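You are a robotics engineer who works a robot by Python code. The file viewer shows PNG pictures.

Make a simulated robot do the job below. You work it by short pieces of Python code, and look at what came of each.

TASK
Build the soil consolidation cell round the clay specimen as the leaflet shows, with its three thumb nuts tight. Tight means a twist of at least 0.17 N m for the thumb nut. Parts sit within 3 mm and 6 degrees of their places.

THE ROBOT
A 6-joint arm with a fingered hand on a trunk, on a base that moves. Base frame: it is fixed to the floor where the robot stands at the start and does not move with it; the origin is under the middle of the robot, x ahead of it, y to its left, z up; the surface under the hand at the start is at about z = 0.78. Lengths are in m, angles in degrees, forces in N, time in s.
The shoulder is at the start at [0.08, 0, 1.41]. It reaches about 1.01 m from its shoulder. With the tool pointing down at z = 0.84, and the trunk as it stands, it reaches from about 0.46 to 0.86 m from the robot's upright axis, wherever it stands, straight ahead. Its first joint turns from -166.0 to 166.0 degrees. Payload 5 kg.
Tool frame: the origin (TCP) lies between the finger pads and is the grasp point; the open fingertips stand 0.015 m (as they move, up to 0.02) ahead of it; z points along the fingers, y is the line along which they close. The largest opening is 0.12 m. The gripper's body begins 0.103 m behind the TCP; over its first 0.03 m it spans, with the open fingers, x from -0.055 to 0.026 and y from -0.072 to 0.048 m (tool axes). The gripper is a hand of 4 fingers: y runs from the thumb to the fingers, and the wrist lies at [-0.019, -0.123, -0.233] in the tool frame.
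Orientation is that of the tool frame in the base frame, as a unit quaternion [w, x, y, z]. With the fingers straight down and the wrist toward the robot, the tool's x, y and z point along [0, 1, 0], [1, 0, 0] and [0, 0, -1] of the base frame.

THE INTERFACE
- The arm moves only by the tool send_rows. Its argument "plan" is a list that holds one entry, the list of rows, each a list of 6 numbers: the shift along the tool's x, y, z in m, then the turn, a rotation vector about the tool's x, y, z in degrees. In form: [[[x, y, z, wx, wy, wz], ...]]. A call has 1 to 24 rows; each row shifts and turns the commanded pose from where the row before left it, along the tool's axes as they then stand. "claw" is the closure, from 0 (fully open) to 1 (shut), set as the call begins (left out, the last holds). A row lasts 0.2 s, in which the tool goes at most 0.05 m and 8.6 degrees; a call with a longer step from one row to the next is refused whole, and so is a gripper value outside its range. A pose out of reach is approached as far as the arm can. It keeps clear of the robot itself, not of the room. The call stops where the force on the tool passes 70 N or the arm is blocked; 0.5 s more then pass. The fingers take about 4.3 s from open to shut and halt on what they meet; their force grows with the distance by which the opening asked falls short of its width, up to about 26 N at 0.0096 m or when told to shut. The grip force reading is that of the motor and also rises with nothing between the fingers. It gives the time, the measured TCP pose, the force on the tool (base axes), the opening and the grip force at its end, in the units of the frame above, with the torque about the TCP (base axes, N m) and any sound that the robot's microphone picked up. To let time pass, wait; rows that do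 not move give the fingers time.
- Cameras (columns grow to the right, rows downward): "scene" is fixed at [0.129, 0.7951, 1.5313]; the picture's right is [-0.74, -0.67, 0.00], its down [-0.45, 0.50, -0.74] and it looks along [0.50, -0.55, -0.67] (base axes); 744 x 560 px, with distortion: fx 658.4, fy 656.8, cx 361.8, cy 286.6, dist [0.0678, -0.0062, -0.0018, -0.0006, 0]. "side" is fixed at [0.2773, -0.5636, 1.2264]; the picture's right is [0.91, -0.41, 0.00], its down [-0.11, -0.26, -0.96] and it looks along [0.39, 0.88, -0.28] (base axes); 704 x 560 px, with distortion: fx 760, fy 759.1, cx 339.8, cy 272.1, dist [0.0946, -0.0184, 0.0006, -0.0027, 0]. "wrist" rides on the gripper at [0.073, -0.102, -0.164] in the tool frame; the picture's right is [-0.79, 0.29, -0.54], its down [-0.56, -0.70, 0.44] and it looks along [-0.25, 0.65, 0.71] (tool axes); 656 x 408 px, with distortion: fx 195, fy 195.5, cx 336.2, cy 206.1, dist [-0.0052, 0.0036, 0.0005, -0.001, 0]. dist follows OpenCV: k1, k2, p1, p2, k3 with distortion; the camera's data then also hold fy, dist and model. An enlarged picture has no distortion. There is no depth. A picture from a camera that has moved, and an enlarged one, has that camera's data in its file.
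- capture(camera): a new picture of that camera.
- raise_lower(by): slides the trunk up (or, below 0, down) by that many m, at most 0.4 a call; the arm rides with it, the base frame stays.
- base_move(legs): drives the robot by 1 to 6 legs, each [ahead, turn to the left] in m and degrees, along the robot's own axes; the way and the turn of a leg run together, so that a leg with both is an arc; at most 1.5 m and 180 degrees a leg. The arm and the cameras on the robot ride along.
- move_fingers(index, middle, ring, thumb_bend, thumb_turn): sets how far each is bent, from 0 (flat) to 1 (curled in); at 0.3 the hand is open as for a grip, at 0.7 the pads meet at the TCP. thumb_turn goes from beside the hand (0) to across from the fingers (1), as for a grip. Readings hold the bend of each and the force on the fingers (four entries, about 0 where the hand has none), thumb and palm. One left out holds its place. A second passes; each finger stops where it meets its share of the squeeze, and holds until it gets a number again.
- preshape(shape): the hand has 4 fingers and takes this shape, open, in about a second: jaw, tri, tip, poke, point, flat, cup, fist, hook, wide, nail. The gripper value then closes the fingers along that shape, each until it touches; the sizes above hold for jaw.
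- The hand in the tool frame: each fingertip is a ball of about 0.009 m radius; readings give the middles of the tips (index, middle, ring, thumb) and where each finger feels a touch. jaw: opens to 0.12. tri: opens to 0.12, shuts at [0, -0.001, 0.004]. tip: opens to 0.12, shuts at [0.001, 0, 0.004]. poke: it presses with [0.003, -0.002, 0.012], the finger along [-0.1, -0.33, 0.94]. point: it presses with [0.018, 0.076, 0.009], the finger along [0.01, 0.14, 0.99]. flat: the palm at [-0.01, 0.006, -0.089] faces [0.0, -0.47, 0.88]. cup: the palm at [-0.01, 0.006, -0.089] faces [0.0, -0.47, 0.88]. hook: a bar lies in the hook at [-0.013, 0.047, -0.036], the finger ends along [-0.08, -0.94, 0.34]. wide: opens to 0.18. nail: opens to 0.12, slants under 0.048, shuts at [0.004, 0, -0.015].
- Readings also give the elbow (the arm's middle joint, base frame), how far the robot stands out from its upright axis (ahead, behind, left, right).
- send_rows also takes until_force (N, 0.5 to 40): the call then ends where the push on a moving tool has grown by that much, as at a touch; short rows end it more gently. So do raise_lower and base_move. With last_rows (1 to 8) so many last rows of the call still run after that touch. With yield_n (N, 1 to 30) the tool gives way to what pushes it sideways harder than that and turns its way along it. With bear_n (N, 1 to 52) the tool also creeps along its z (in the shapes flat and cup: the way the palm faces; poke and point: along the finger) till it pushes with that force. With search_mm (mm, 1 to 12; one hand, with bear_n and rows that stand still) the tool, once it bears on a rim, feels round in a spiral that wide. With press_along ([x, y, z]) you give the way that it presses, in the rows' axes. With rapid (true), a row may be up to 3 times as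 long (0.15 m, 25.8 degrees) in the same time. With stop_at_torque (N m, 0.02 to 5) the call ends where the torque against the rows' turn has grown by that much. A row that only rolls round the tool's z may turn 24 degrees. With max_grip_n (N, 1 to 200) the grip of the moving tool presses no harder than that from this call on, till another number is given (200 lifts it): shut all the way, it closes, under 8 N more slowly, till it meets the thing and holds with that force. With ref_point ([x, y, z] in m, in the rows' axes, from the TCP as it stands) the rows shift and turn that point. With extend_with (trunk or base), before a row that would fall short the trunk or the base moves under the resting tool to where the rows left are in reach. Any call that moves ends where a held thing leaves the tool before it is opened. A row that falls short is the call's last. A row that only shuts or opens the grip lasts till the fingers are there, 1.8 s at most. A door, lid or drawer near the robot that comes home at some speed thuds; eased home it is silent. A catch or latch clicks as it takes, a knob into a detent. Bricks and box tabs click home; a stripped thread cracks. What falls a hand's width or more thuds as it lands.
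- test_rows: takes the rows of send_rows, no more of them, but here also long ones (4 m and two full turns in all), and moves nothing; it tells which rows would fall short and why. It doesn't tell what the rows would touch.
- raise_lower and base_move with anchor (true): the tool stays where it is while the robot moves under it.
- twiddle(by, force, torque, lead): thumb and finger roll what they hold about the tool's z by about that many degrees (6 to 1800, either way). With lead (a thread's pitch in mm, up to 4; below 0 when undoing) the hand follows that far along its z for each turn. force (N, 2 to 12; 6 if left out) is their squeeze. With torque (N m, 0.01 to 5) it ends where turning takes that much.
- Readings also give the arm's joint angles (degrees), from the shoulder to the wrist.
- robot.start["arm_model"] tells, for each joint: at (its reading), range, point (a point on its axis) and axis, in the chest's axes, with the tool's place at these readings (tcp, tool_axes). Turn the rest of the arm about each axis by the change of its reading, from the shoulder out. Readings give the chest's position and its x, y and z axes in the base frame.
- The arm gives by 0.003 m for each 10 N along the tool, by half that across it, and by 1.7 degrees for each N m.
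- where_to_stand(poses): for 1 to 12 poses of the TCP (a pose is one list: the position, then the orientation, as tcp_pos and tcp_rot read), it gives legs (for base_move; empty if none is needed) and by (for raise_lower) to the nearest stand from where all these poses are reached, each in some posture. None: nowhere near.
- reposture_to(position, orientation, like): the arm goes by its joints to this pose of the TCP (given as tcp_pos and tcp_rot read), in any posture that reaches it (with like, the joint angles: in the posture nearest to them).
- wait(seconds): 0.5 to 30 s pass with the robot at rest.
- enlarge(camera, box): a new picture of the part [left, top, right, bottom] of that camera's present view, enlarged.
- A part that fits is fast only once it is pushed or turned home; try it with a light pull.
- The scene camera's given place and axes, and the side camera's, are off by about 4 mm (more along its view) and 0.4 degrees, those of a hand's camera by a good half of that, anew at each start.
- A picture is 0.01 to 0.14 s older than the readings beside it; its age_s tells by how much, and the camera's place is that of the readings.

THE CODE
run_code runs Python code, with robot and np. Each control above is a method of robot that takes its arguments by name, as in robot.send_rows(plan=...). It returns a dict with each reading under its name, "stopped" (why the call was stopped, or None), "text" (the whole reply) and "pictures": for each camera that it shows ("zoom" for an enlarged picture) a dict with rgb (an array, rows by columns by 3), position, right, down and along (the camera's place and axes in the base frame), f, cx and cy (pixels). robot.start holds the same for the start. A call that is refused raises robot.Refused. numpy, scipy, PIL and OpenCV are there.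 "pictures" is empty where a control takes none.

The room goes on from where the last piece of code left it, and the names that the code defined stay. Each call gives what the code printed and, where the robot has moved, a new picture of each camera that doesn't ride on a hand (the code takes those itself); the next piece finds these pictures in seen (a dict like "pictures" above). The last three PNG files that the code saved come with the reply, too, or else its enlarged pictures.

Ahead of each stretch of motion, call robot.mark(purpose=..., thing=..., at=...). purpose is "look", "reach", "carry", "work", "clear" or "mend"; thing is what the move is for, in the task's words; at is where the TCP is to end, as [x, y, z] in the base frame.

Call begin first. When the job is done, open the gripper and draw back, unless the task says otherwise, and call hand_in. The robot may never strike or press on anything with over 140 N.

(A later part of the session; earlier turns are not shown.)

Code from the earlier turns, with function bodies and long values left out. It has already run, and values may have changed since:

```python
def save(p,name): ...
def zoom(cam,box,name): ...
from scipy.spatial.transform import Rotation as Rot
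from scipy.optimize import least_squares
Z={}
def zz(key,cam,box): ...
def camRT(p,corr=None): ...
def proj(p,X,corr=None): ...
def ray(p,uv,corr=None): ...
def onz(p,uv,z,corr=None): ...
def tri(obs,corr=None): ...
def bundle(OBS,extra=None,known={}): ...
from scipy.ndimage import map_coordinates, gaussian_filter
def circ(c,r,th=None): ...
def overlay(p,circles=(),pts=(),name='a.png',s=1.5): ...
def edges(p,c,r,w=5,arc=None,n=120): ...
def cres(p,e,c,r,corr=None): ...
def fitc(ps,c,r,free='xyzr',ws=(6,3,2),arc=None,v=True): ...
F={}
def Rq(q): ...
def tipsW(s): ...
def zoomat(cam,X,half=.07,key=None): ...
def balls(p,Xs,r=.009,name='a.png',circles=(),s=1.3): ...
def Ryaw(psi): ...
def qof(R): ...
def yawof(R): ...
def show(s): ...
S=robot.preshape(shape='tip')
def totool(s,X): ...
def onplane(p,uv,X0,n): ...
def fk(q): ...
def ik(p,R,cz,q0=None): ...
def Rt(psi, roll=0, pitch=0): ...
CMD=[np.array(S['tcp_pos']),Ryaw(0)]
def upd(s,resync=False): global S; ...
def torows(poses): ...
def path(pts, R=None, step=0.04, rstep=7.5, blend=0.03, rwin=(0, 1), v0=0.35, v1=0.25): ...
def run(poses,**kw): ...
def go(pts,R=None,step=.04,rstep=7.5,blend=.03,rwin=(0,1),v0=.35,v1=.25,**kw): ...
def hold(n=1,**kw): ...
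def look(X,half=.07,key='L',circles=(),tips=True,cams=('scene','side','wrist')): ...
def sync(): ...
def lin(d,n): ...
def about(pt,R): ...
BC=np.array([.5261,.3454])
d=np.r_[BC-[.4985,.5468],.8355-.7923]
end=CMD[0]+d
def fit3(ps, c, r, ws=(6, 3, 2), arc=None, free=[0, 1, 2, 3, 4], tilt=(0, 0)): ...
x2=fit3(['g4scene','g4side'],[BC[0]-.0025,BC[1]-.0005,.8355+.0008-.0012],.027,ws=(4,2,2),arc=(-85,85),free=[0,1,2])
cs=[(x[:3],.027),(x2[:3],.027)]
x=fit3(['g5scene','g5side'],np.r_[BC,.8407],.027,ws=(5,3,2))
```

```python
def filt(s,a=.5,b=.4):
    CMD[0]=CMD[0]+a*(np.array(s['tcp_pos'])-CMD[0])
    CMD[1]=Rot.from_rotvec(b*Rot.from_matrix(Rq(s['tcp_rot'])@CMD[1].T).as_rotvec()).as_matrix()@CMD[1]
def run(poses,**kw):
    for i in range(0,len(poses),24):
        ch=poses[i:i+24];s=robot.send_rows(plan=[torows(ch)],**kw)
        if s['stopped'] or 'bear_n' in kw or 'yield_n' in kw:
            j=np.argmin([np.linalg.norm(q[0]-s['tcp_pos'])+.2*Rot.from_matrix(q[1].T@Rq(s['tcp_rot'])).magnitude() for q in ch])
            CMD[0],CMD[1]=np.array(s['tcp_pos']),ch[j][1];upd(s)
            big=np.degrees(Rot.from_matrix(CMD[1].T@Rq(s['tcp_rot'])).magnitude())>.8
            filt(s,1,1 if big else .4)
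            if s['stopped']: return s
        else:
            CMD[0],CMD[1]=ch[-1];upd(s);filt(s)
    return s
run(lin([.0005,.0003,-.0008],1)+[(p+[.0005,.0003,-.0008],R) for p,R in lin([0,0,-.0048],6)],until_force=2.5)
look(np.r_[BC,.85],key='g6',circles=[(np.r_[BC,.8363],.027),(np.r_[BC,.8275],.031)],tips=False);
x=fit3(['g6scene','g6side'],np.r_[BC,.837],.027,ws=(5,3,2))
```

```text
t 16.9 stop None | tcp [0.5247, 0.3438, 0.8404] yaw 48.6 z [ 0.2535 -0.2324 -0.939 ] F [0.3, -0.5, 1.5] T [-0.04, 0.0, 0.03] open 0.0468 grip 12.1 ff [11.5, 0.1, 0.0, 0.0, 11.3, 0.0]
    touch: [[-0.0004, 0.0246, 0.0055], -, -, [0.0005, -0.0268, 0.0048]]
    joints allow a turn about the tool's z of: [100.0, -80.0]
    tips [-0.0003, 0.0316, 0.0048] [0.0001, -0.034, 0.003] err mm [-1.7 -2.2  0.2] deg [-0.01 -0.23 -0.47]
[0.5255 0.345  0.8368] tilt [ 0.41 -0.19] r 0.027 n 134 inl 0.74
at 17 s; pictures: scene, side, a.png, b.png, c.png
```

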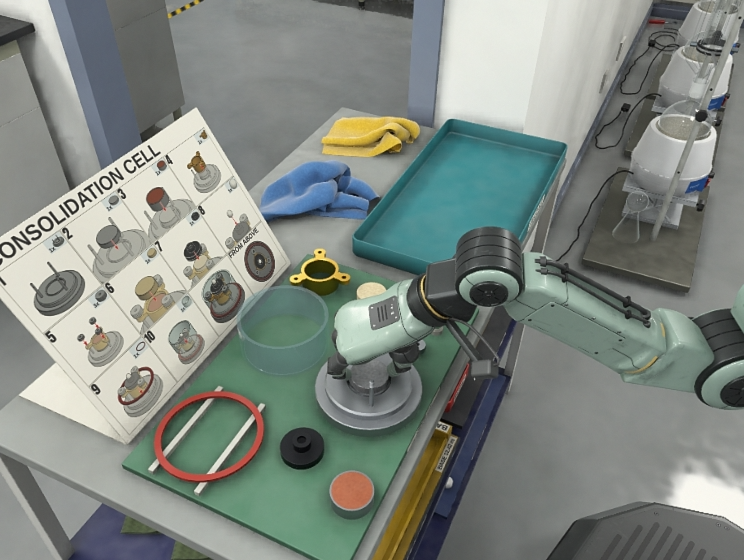

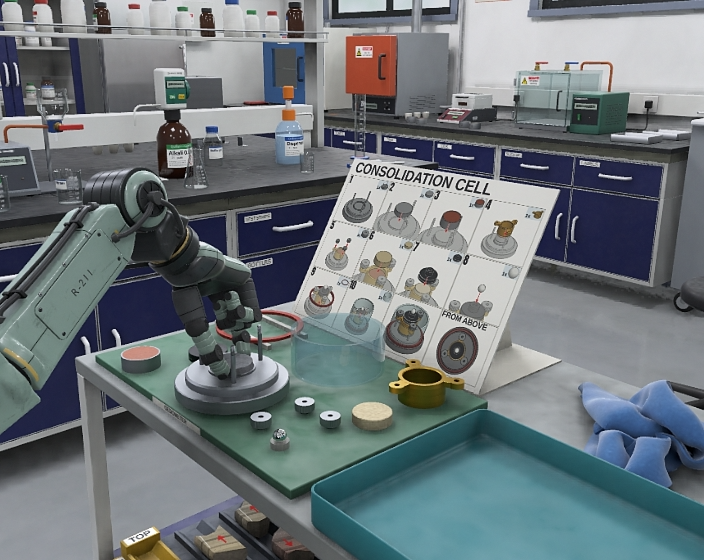

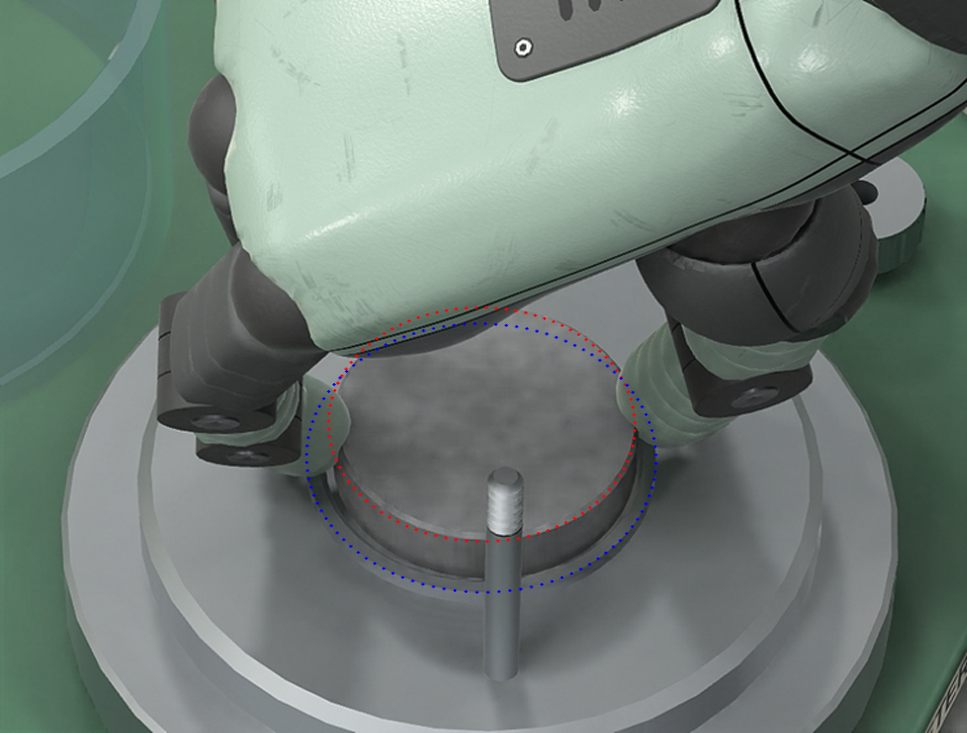

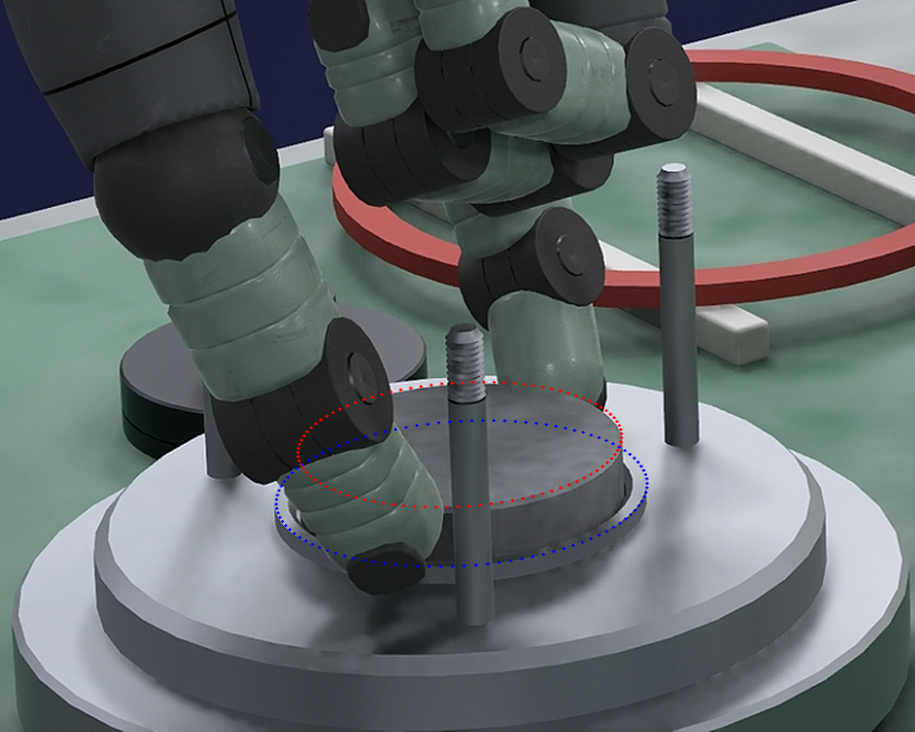

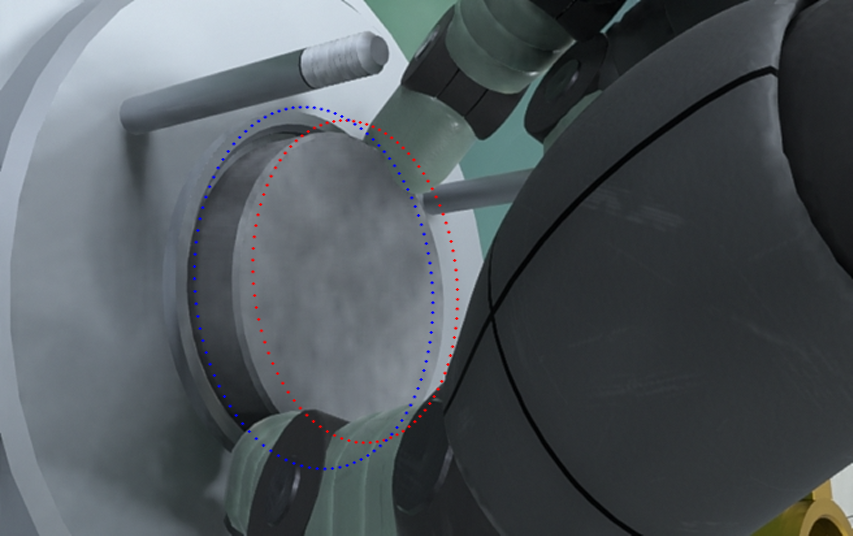

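```python
fl=lambda v:[round(float(a),4) for a in v]
PIN=np.array([0.0003,0,.005])
robot.mark(purpose='clear',thing='lower porous stone',at=fl(np.r_[CMD[0][:2],.91]))
hold(1,claw=.43)
Rc=Rt(47,8,.3);tgt=np.array([.4314,.481,.8055])-Rc@PIN
robot.mark(purpose='reach',thing='clay specimen in its ring',at=fl(tgt))
if S['opening']>.06:
    go([np.r_[CMD[0][:2],.915],np.r_[tgt[:2],.905],tgt],Rc,step=.035,blend=.03,rwin=(.2,.8),v1=.15)
look([.4314,.481,.81],key='c1',circles=[(F[k][:3],F[k][3]) for k in ('clayO',)]);print(tipsW(S))
a=zoomat('scene',np.r_[BC,.84],.07,'g7scene');b=zoomat('side',np.r_[BC,.84],.07,'g7side')
x=fit3([a,b],np.r_[BC,.8363],.027,ws=(5,3,2))
```

```text
t 18.6 stop None | tcp [0.5247, 0.3438, 0.8399] yaw 48.6 z [ 0.2535 -0.2324 -0.939 ] F [-0.2, 0.2, 0.9] T [0.0, -0.06, 0.0] open 0.0724 grip 0.0 ff [0.8, 0.0, 0.0, 0.1, 0.1, 0.1]
    mean force: [0.15, 0.02, 0.93]
    touch: [[0.0034, 0.0521, 0.015], -, -, -]
    joints allow a turn about the tool's z of: [100.0, -80.0]
    tips [0.0007, 0.048, 0.0052] [0.0, -0.045, 0.0042] err mm [-0.8 -1.1 -0.4] deg [-0.01 -0.14 -0.28]
t 21.5 stop None | tcp [0.4314, 0.4811, 0.81] yaw 47.1 z [ 0.0973 -0.0961 -0.9906] F [-0.2, -0.2, 0.2] T [0.0, -0.03, -0.02] open 0.0684 grip 0.1 ff [0.0, 0.1, 0.0, 0.0, 0.1, 0.0]
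    joints allow a turn about the tool's z of: [100.0, -140.0]
    tips [0.0, 0.0431, 0.0056] [0.0, -0.045, 0.0042] err mm [ 0.3 -0.2 -0.5] deg [0.14 0.07 0.13]
[[0.4613 0.5121 0.8043]
 [0.431  0.4765 0.8663]
 [0.4435 0.4602 0.8796]
 [0.4012 0.4477 0.806 ]]
[0.5258 0.3445 0.8358] tilt [ 0.61 -0.14] r 0.027 n 209 inl 0.85
at 22 s; pictures: scene, side, a.png, b.png, c.png
```

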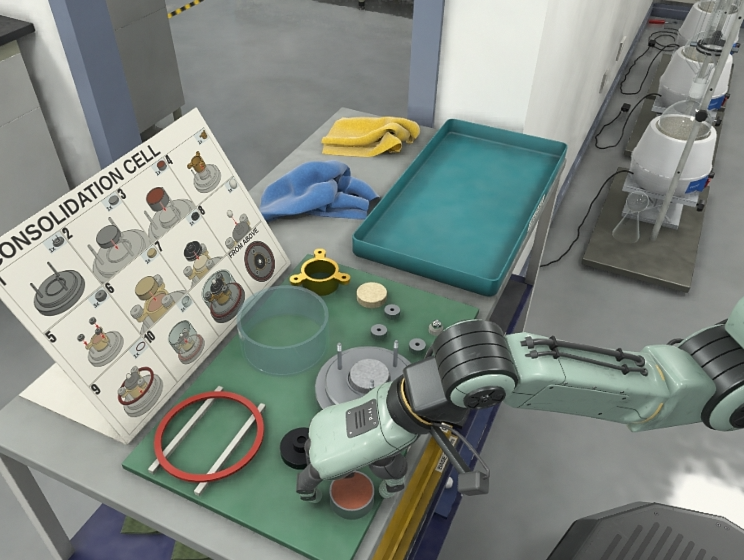

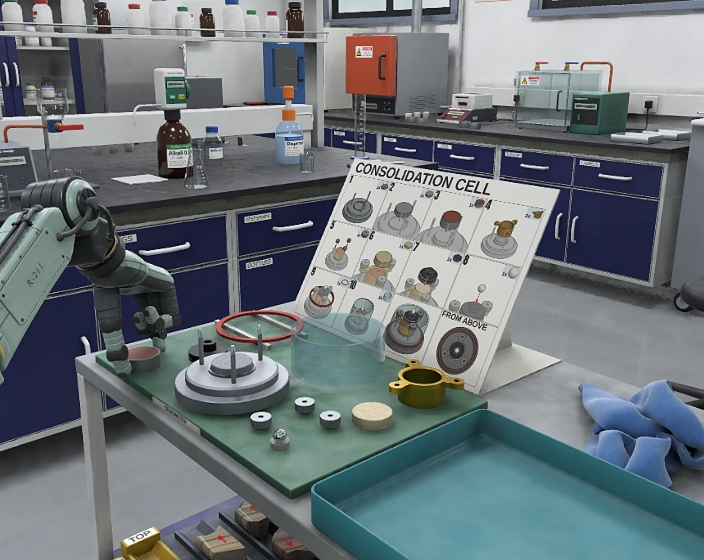

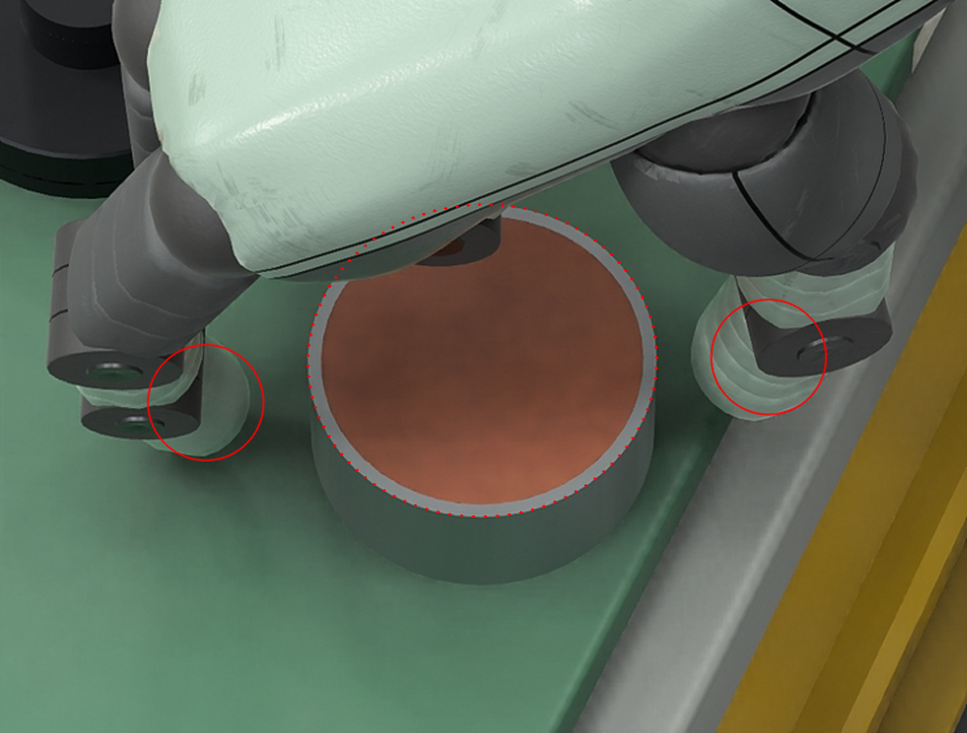

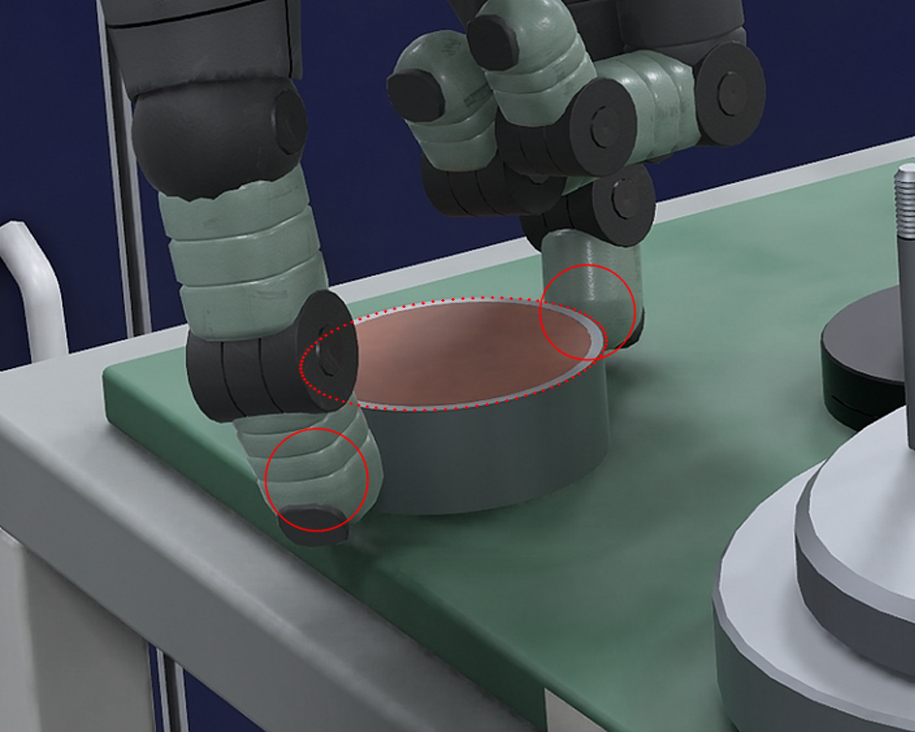

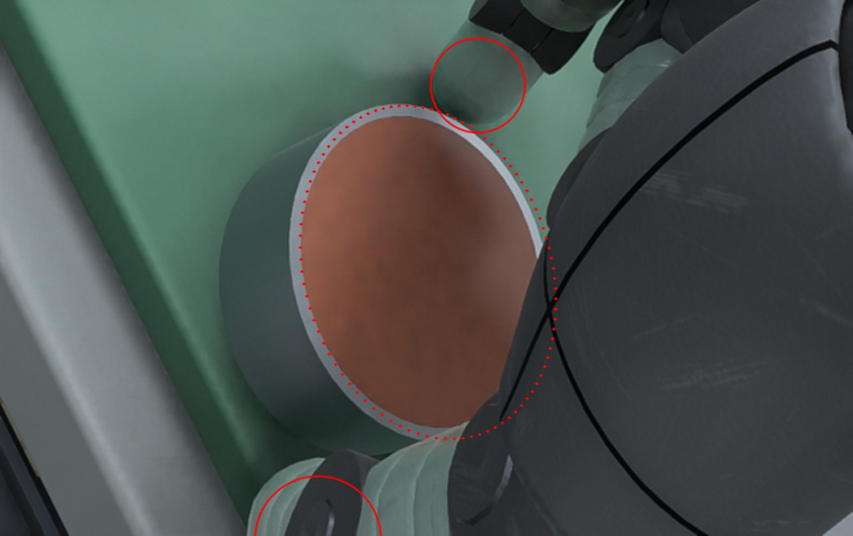

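```python
hold(1,claw=1,max_grip_n=12)
d=np.r_[np.array([.526,.3451])-[.4314,.481],.8365+.006-.7925]
end=CMD[0]+d
if S['gripper_force']>8 and .04<S['opening']<.058:
    robot.mark(purpose='carry',thing='clay specimen in its ring',at=fl(end-[0,0,.006]))
    go([np.r_[CMD[0][:2],.918],np.r_[end[:2],.922],end],step=.03,blend=.03,v0=.2,v1=.15)
look(np.r_[BC,.855],key='c2',circles=[(np.r_[BC,.8625],.027),(np.r_[BC,.8425],.027)],tips=False);
x=fit3(['c2scene','c2side'],np.r_[BC,.8625],.025,ws=(8,3,2))
```

```text
t 23.2 stop None | tcp [0.4315, 0.4809, 0.8101] yaw 47.1 z [ 0.0973 -0.0961 -0.9906] F [-0.3, 0.5, 0.6] T [-0.03, 0.04, 0.02] open 0.0462 grip 12.0 ff [11.3, 0.0, 0.1, 0.1, 11.5, 0.1]
    mean force: [-0.28, -0.01, 0.17]
    touch: [[0.0009, 0.0252, 0.0045], -, -, [0.0, -0.028, 0.0045]]
    joints allow a turn about the tool's z of: [100.0, -140.0]
    tips [0.0003, 0.0316, 0.0066] [0.0004, -0.0362, 0.0041] err mm [ 0.2 -0.3 -0.1] deg [0.09 0.04 0.08]
t 26.4 stop None | tcp [0.5254, 0.3464, 0.8586] yaw 47.1 z [ 0.0973 -0.0961 -0.9906] F [0.3, -0.5, -2.1] T [-0.01, 0.0, 0.0] open 0.0464 grip 11.7 ff [11.5, 0.1, 0.0, 0.0, 11.5, 0.1]
    touch: [[0.001, 0.0251, 0.0052], -, -, [-0.0006, -0.0274, 0.0041]]
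    joints allow a turn about the tool's z of: [90.0, -80.0]
    tips [0.0003, 0.0316, 0.0066] [0.0004, -0.0362, 0.0041] err mm [-0.6  1.3 -1.6] deg [0.05 0.02 0.05]
[0.5266 0.3469 0.8635] tilt [-0.04  0.12] r 0.025 n 168 inl 0.92
at 26 s; pictures: scene, side, a.png, b.png, c.png
```

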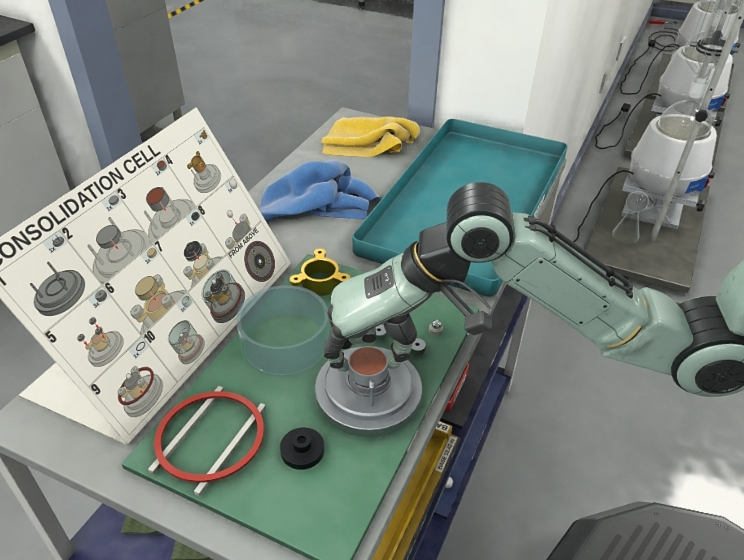

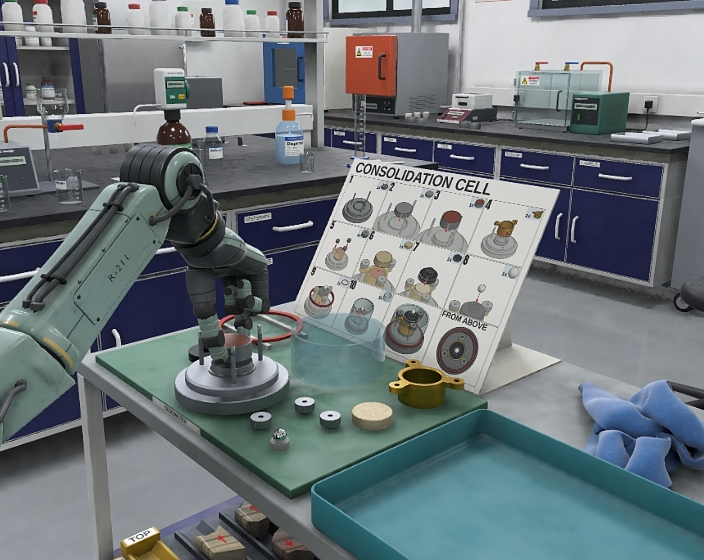

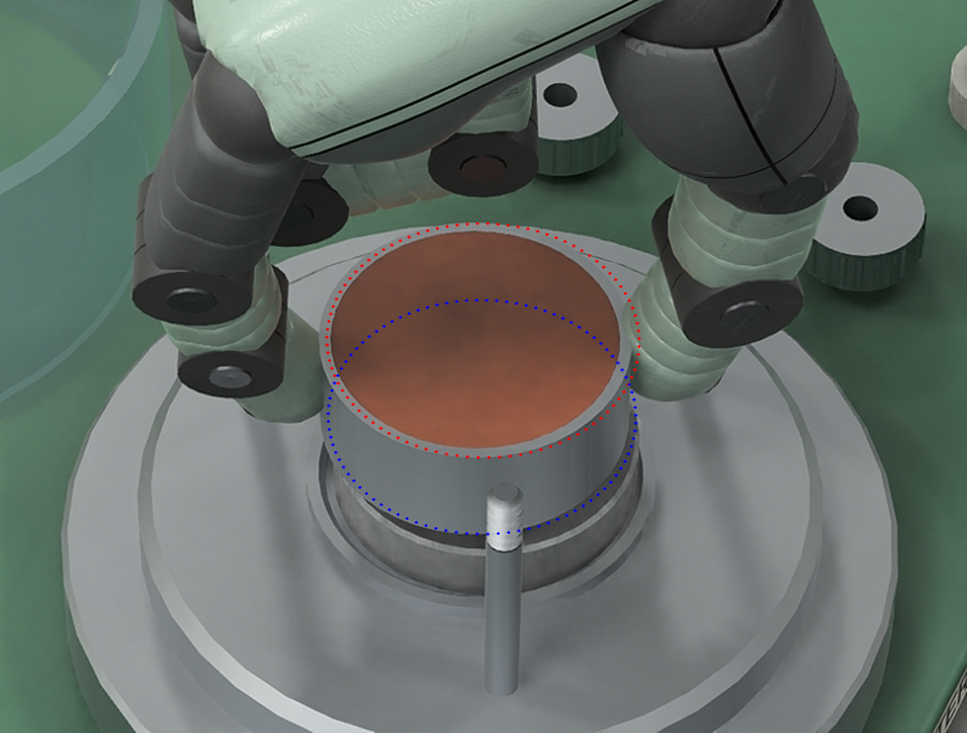

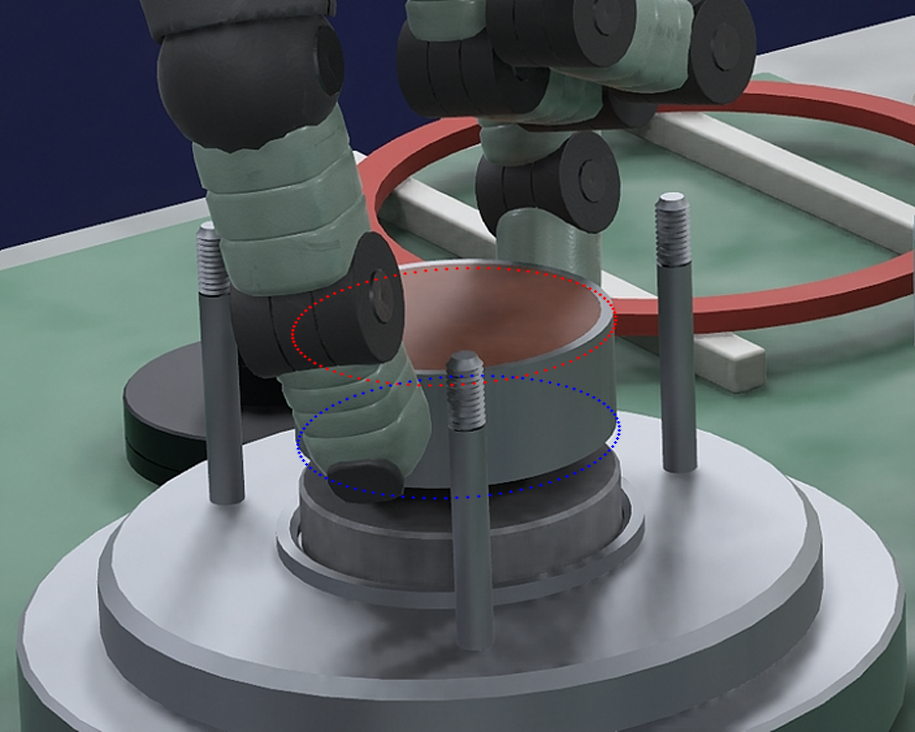

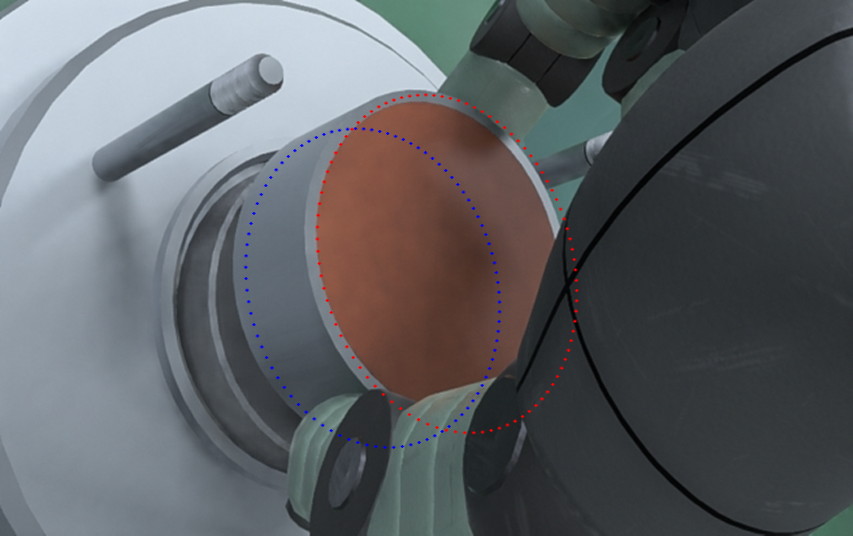

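```python
TG=np.array([.526,.345])
run(lin(np.r_[TG-x[:2],-.005],3))
def two(X,key,half=.07): return [zoomat(c,np.array(X),half,key+c) for c in ('scene','side')]
x=fit3(two(np.r_[BC,.855],'c3'),np.r_[TG,.8585],.025,ws=(5,3,2))
e=np.r_[np.clip(TG-x[:2],-.001,.001),-.0004]
run(lin(e,1)+[(p+e,R) for p,R in lin([0,0,-.0024],4)],until_force=2.5)
look(np.r_[BC,.855],key='c4',circles=[(np.r_[BC,.8565],.027),(np.r_[BC,.8365],.027)],tips=False);
x=fit3(['c4scene','c4side'],np.r_[TG,.857],.025,ws=(5,3,2))
```

```text
t 27.4 stop None | tcp [0.5264, 0.3439, 0.8549] yaw 47.1 z [ 0.0973 -0.0961 -0.9906] F [0.4, 0.1, -1.2] T [0.01, -0.04, 0.02] open 0.0464 grip 11.7 ff [11.4, 0.0, 0.0, 0.0, 11.6, 0.0]
    touch: [[0.0012, 0.0253, 0.0051], -, -, [0.0002, -0.0283, 0.004]]
    joints allow a turn about the tool's z of: [90.0, -80.0]
    tips [0.0003, 0.0316, 0.0066] [0.0004, -0.0362, 0.0041] err mm [1.3 0.  0.5] deg [0.03 0.01 0.03]
[0.5257 0.3444 0.8587] tilt [-0.15  0.15] r 0.025 n 191 inl 0.95
t 28.7 stop None | tcp [0.5254, 0.3445, 0.8529] yaw 47.1 z [ 0.0973 -0.0961 -0.9906] F [-0.2, -0.4, -0.8] T [0.01, -0.01, -0.01] open 0.0464 grip 12.1 ff [11.4, 0.0, 0.0, 0.0, 11.6, 0.0]
    touch: [[0.0007, 0.0252, 0.0054], -, -, [-0.0005, -0.0281, 0.0041]]
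    joints allow a turn about the tool's z of: [90.0, -80.0]
    tips [0.0003, 0.0316, 0.0066] [0.0004, -0.0362, 0.0041] err mm [-0.7  0.1  1.1] deg [0.02 0.01 0.02]
[0.5251 0.3442 0.8568] tilt [0.44 0.07] r 0.025 n 187 inl 0.84
at 29 s; pictures: scene, side, a.png, b.png, c.png
```

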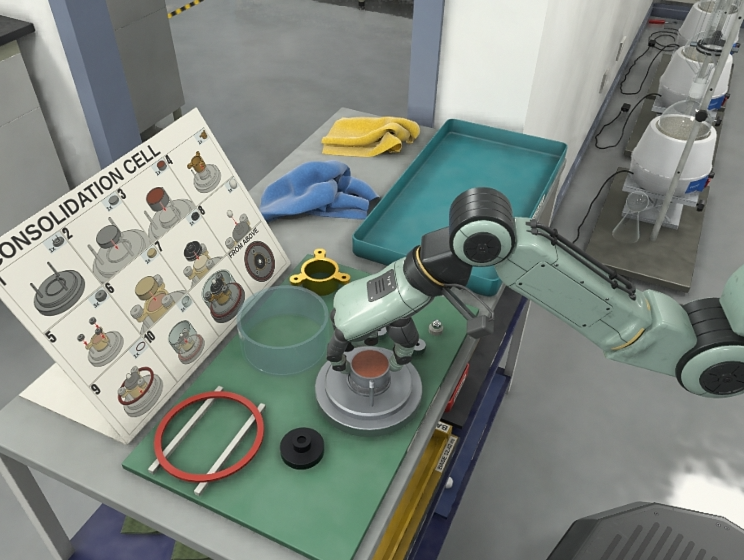

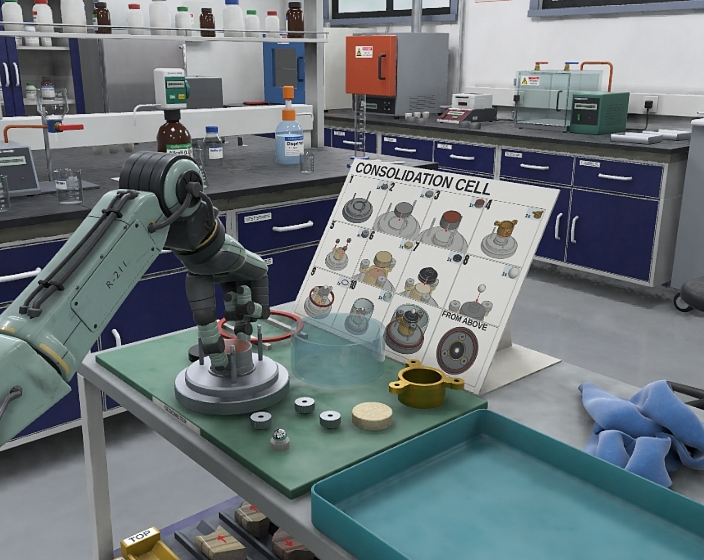

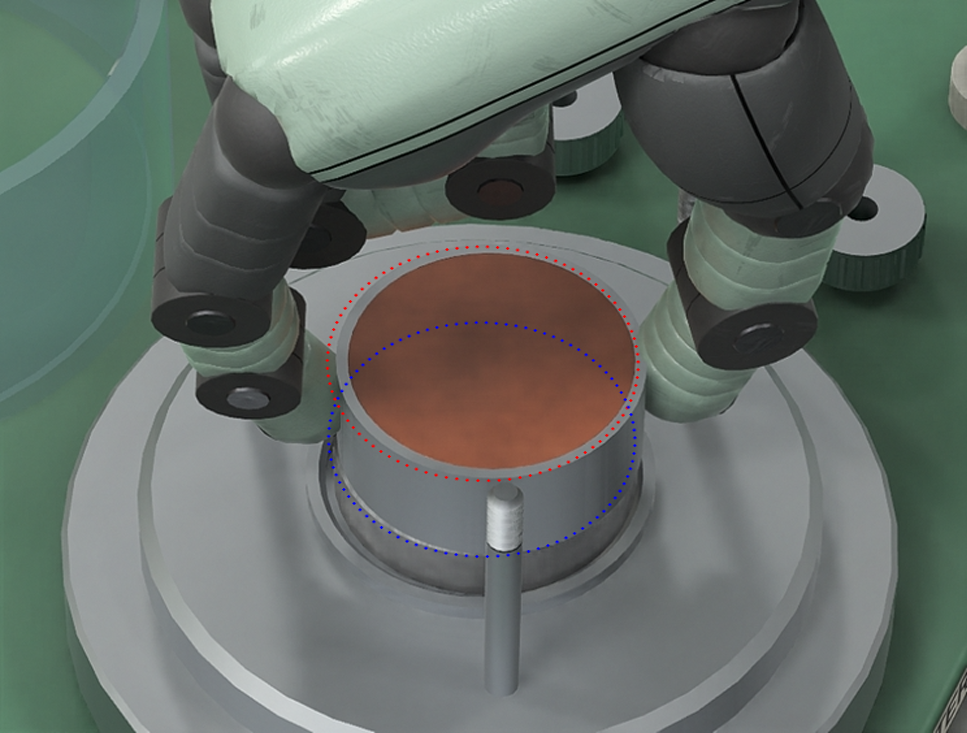

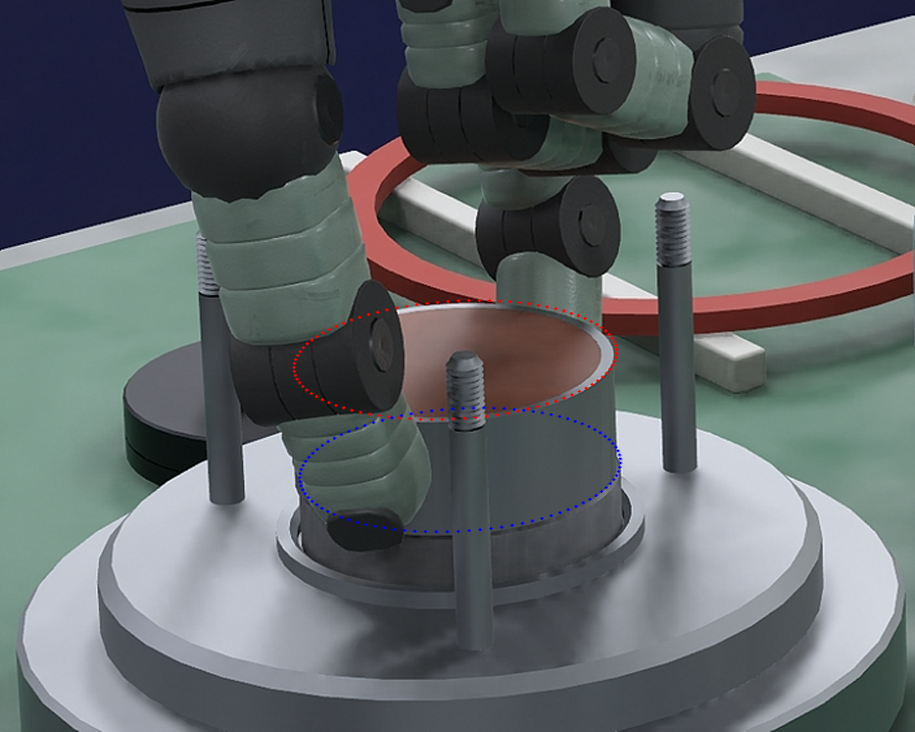

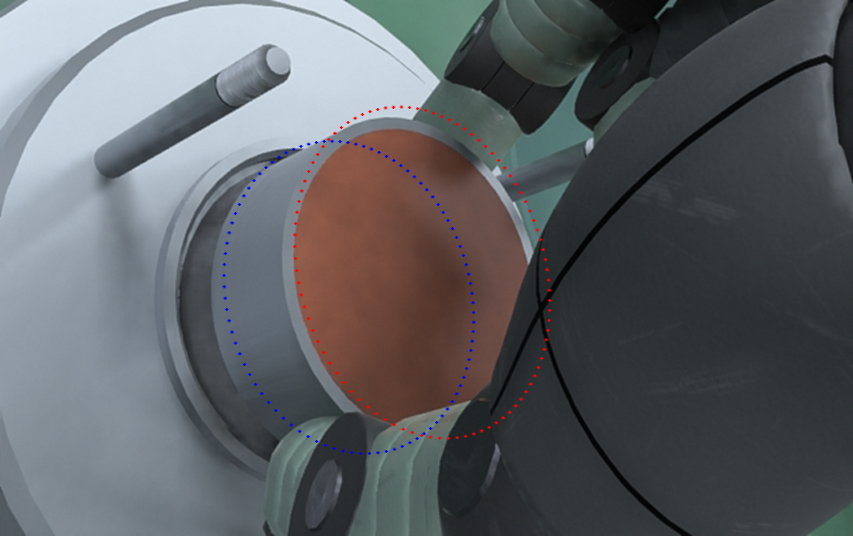

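```python
run(lin([.0012,.0013,.0005],2))
x=fit3(two(np.r_[BC,.855],'c5'),np.r_[TG,.857],.025,ws=(5,3,2))
x=fit3(['c5scene','c5side'],x[:3],.027,ws=(3,2))
overlay(Z['c5scene'],[(np.r_[BC,.8565],.027),(np.r_[BC,.8365],.027)],name='a.png');overlay(Z['c5side'],[(np.r_[BC,.8565],.027),(np.r_[BC,.8365],.027)],name='b.png')
```

```text
t 29.6 stop None | tcp [0.5263, 0.3443, 0.853] yaw 47.1 z [ 0.0973 -0.0961 -0.9906] F [-0.1, 0.6, -1.6] T [-0.03, 0.01, -0.03] open 0.0464 grip 11.9 ff [11.5, 0.0, 0.1, 0.0, 11.4, 0.0]
    touch: [[0.0007, 0.0246, 0.0053], -, -, [-0.0001, -0.0287, 0.0038]]
    joints allow a turn about the tool's z of: [90.0, -80.0]
    tips [0.0003, 0.0316, 0.0066] [0.0004, -0.0362, 0.0041] err mm [-0.6 -1.5  0.1] deg [0.01 0.01 0.01]
[0.5267 0.3456 0.8568] tilt [0.12 0.23] r 0.025 n 185 inl 0.92
[0.5268 0.3456 0.8567] tilt [-0.11  0.16] r 0.027 n 190 inl 0.95
at 30 s; pictures: scene, side, a.png, b.png
```

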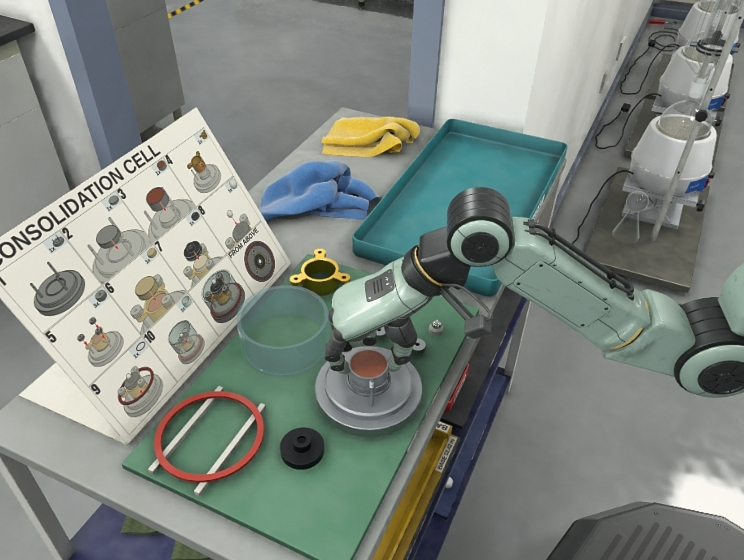

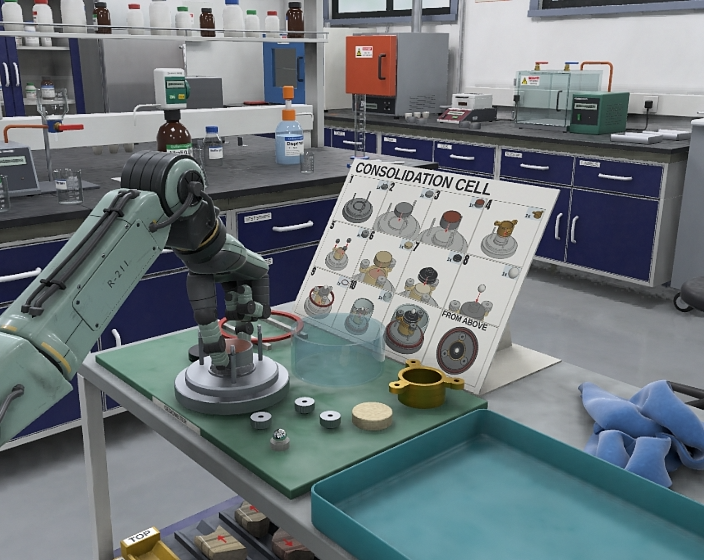

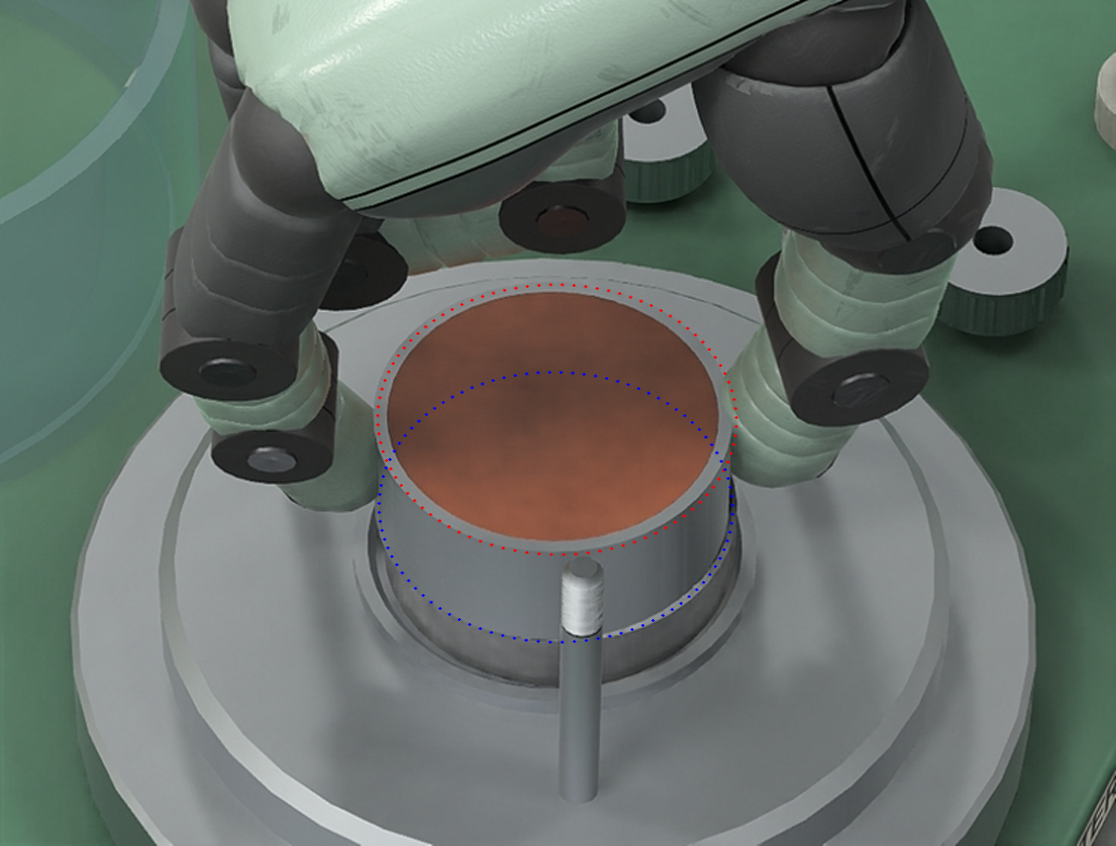

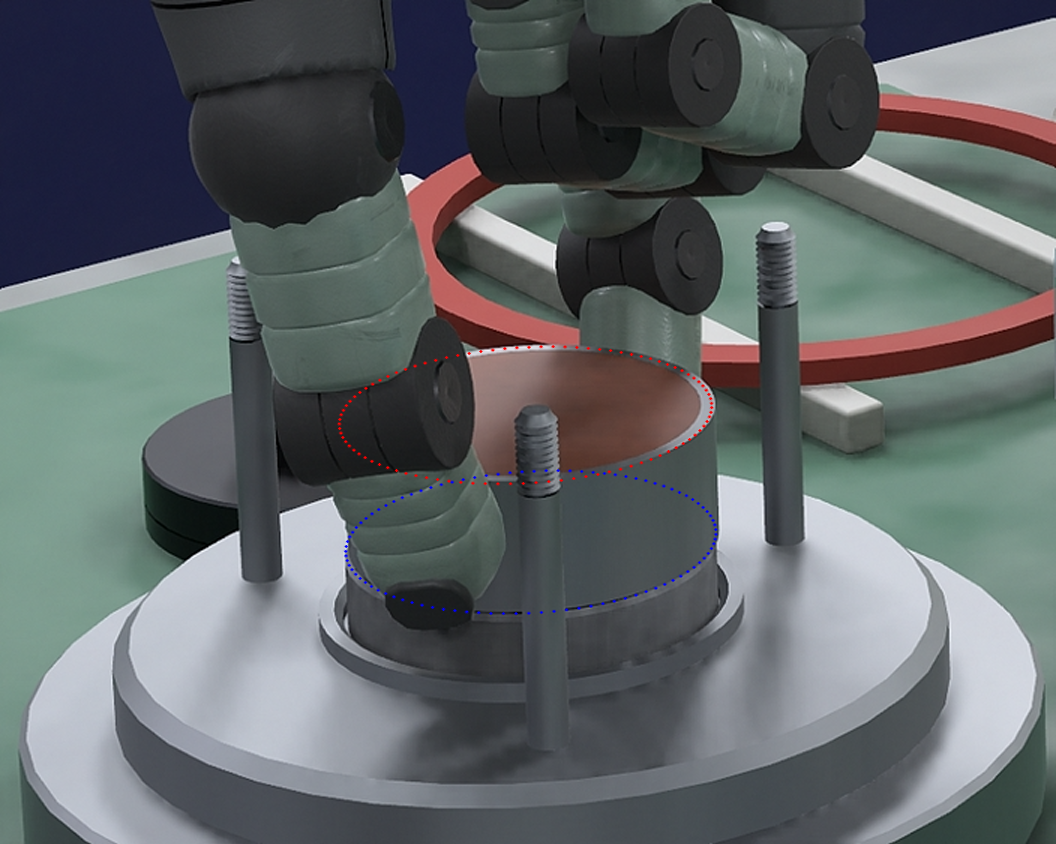

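```python
robot.mark(purpose='clear',thing='clay specimen in its ring',at=fl(np.r_[CMD[0][:2],.91]))
hold(1,claw=.37)
CC=np.array([.7446,.2236])
Rk=Rt(-15.5,8,0);tgt=np.r_[CC,.8165]-Rk@PIN
robot.mark(purpose='reach',thing='brass clamp collar',at=fl(tgt))
if S['opening']>.06:
    go([np.r_[CMD[0][:2],.92],np.r_[tgt[:2],.905],tgt+[0,0,.022]],Rk,step=.035,blend=.03,rwin=(.13,.9),v1=.15)
look(np.r_[CC,.825],key='k1',circles=[(F[k][:3],F[k][3]) for k in ('colO',)]);print(tipsW(S))
x=fit3(two(np.r_[BC,.855],'c6'),np.r_[TG,.8567],.027,ws=(5,3,2))
```

```text
t 31.3 stop None | tcp [0.5263, 0.3444, 0.8529] yaw 47.1 z [ 0.0973 -0.0961 -0.9906] F [0.7, -0.5, 0.4] T [-0.02, -0.02, 0.01] open 0.075 grip 0.1 ff [0.0, 0.0, 0.0, 0.0, 0.0, 0.0]
    mean force: [0.14, 0.06, -0.44]
    joints allow a turn about the tool's z of: [90.0, -80.0]
    tips [0.0003, 0.0472, 0.0046] [-0.0002, -0.0479, 0.0042] err mm [-0.3 -0.6 -0. ] deg [0.01 0.   0.01]
t 34.5 stop None | tcp [0.7434, 0.2238, 0.8429] yaw -15.6 z [-0.0423 -0.1324 -0.9903] F [-0.3, 0.1, 0.9] T [0.01, 0.01, 0.04] open 0.075 grip 0.1 ff [0.0, 0.1, 0.0, 0.0, 0.1, 0.0]
    joints allow a turn about the tool's z of: [50.0, -110.0]
    tips [0.0003, 0.0472, 0.0046] [-0.0002, -0.0479, 0.0042] err mm [-1.3 -0.2 -0.6] deg [ 0.09  0.28 -0.09]
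[[0.7887 0.2108 0.8381]
 [0.7387 0.2222 0.9   ]
 [0.7292 0.2037 0.9126]
 [0.697  0.2359 0.839 ]]
[0.527  0.3453 0.8566] tilt [ 0.2  -0.05] r 0.027 n 225 inl 0.89
at 35 s; pictures: scene, side, a.png, b.png, c.png
```

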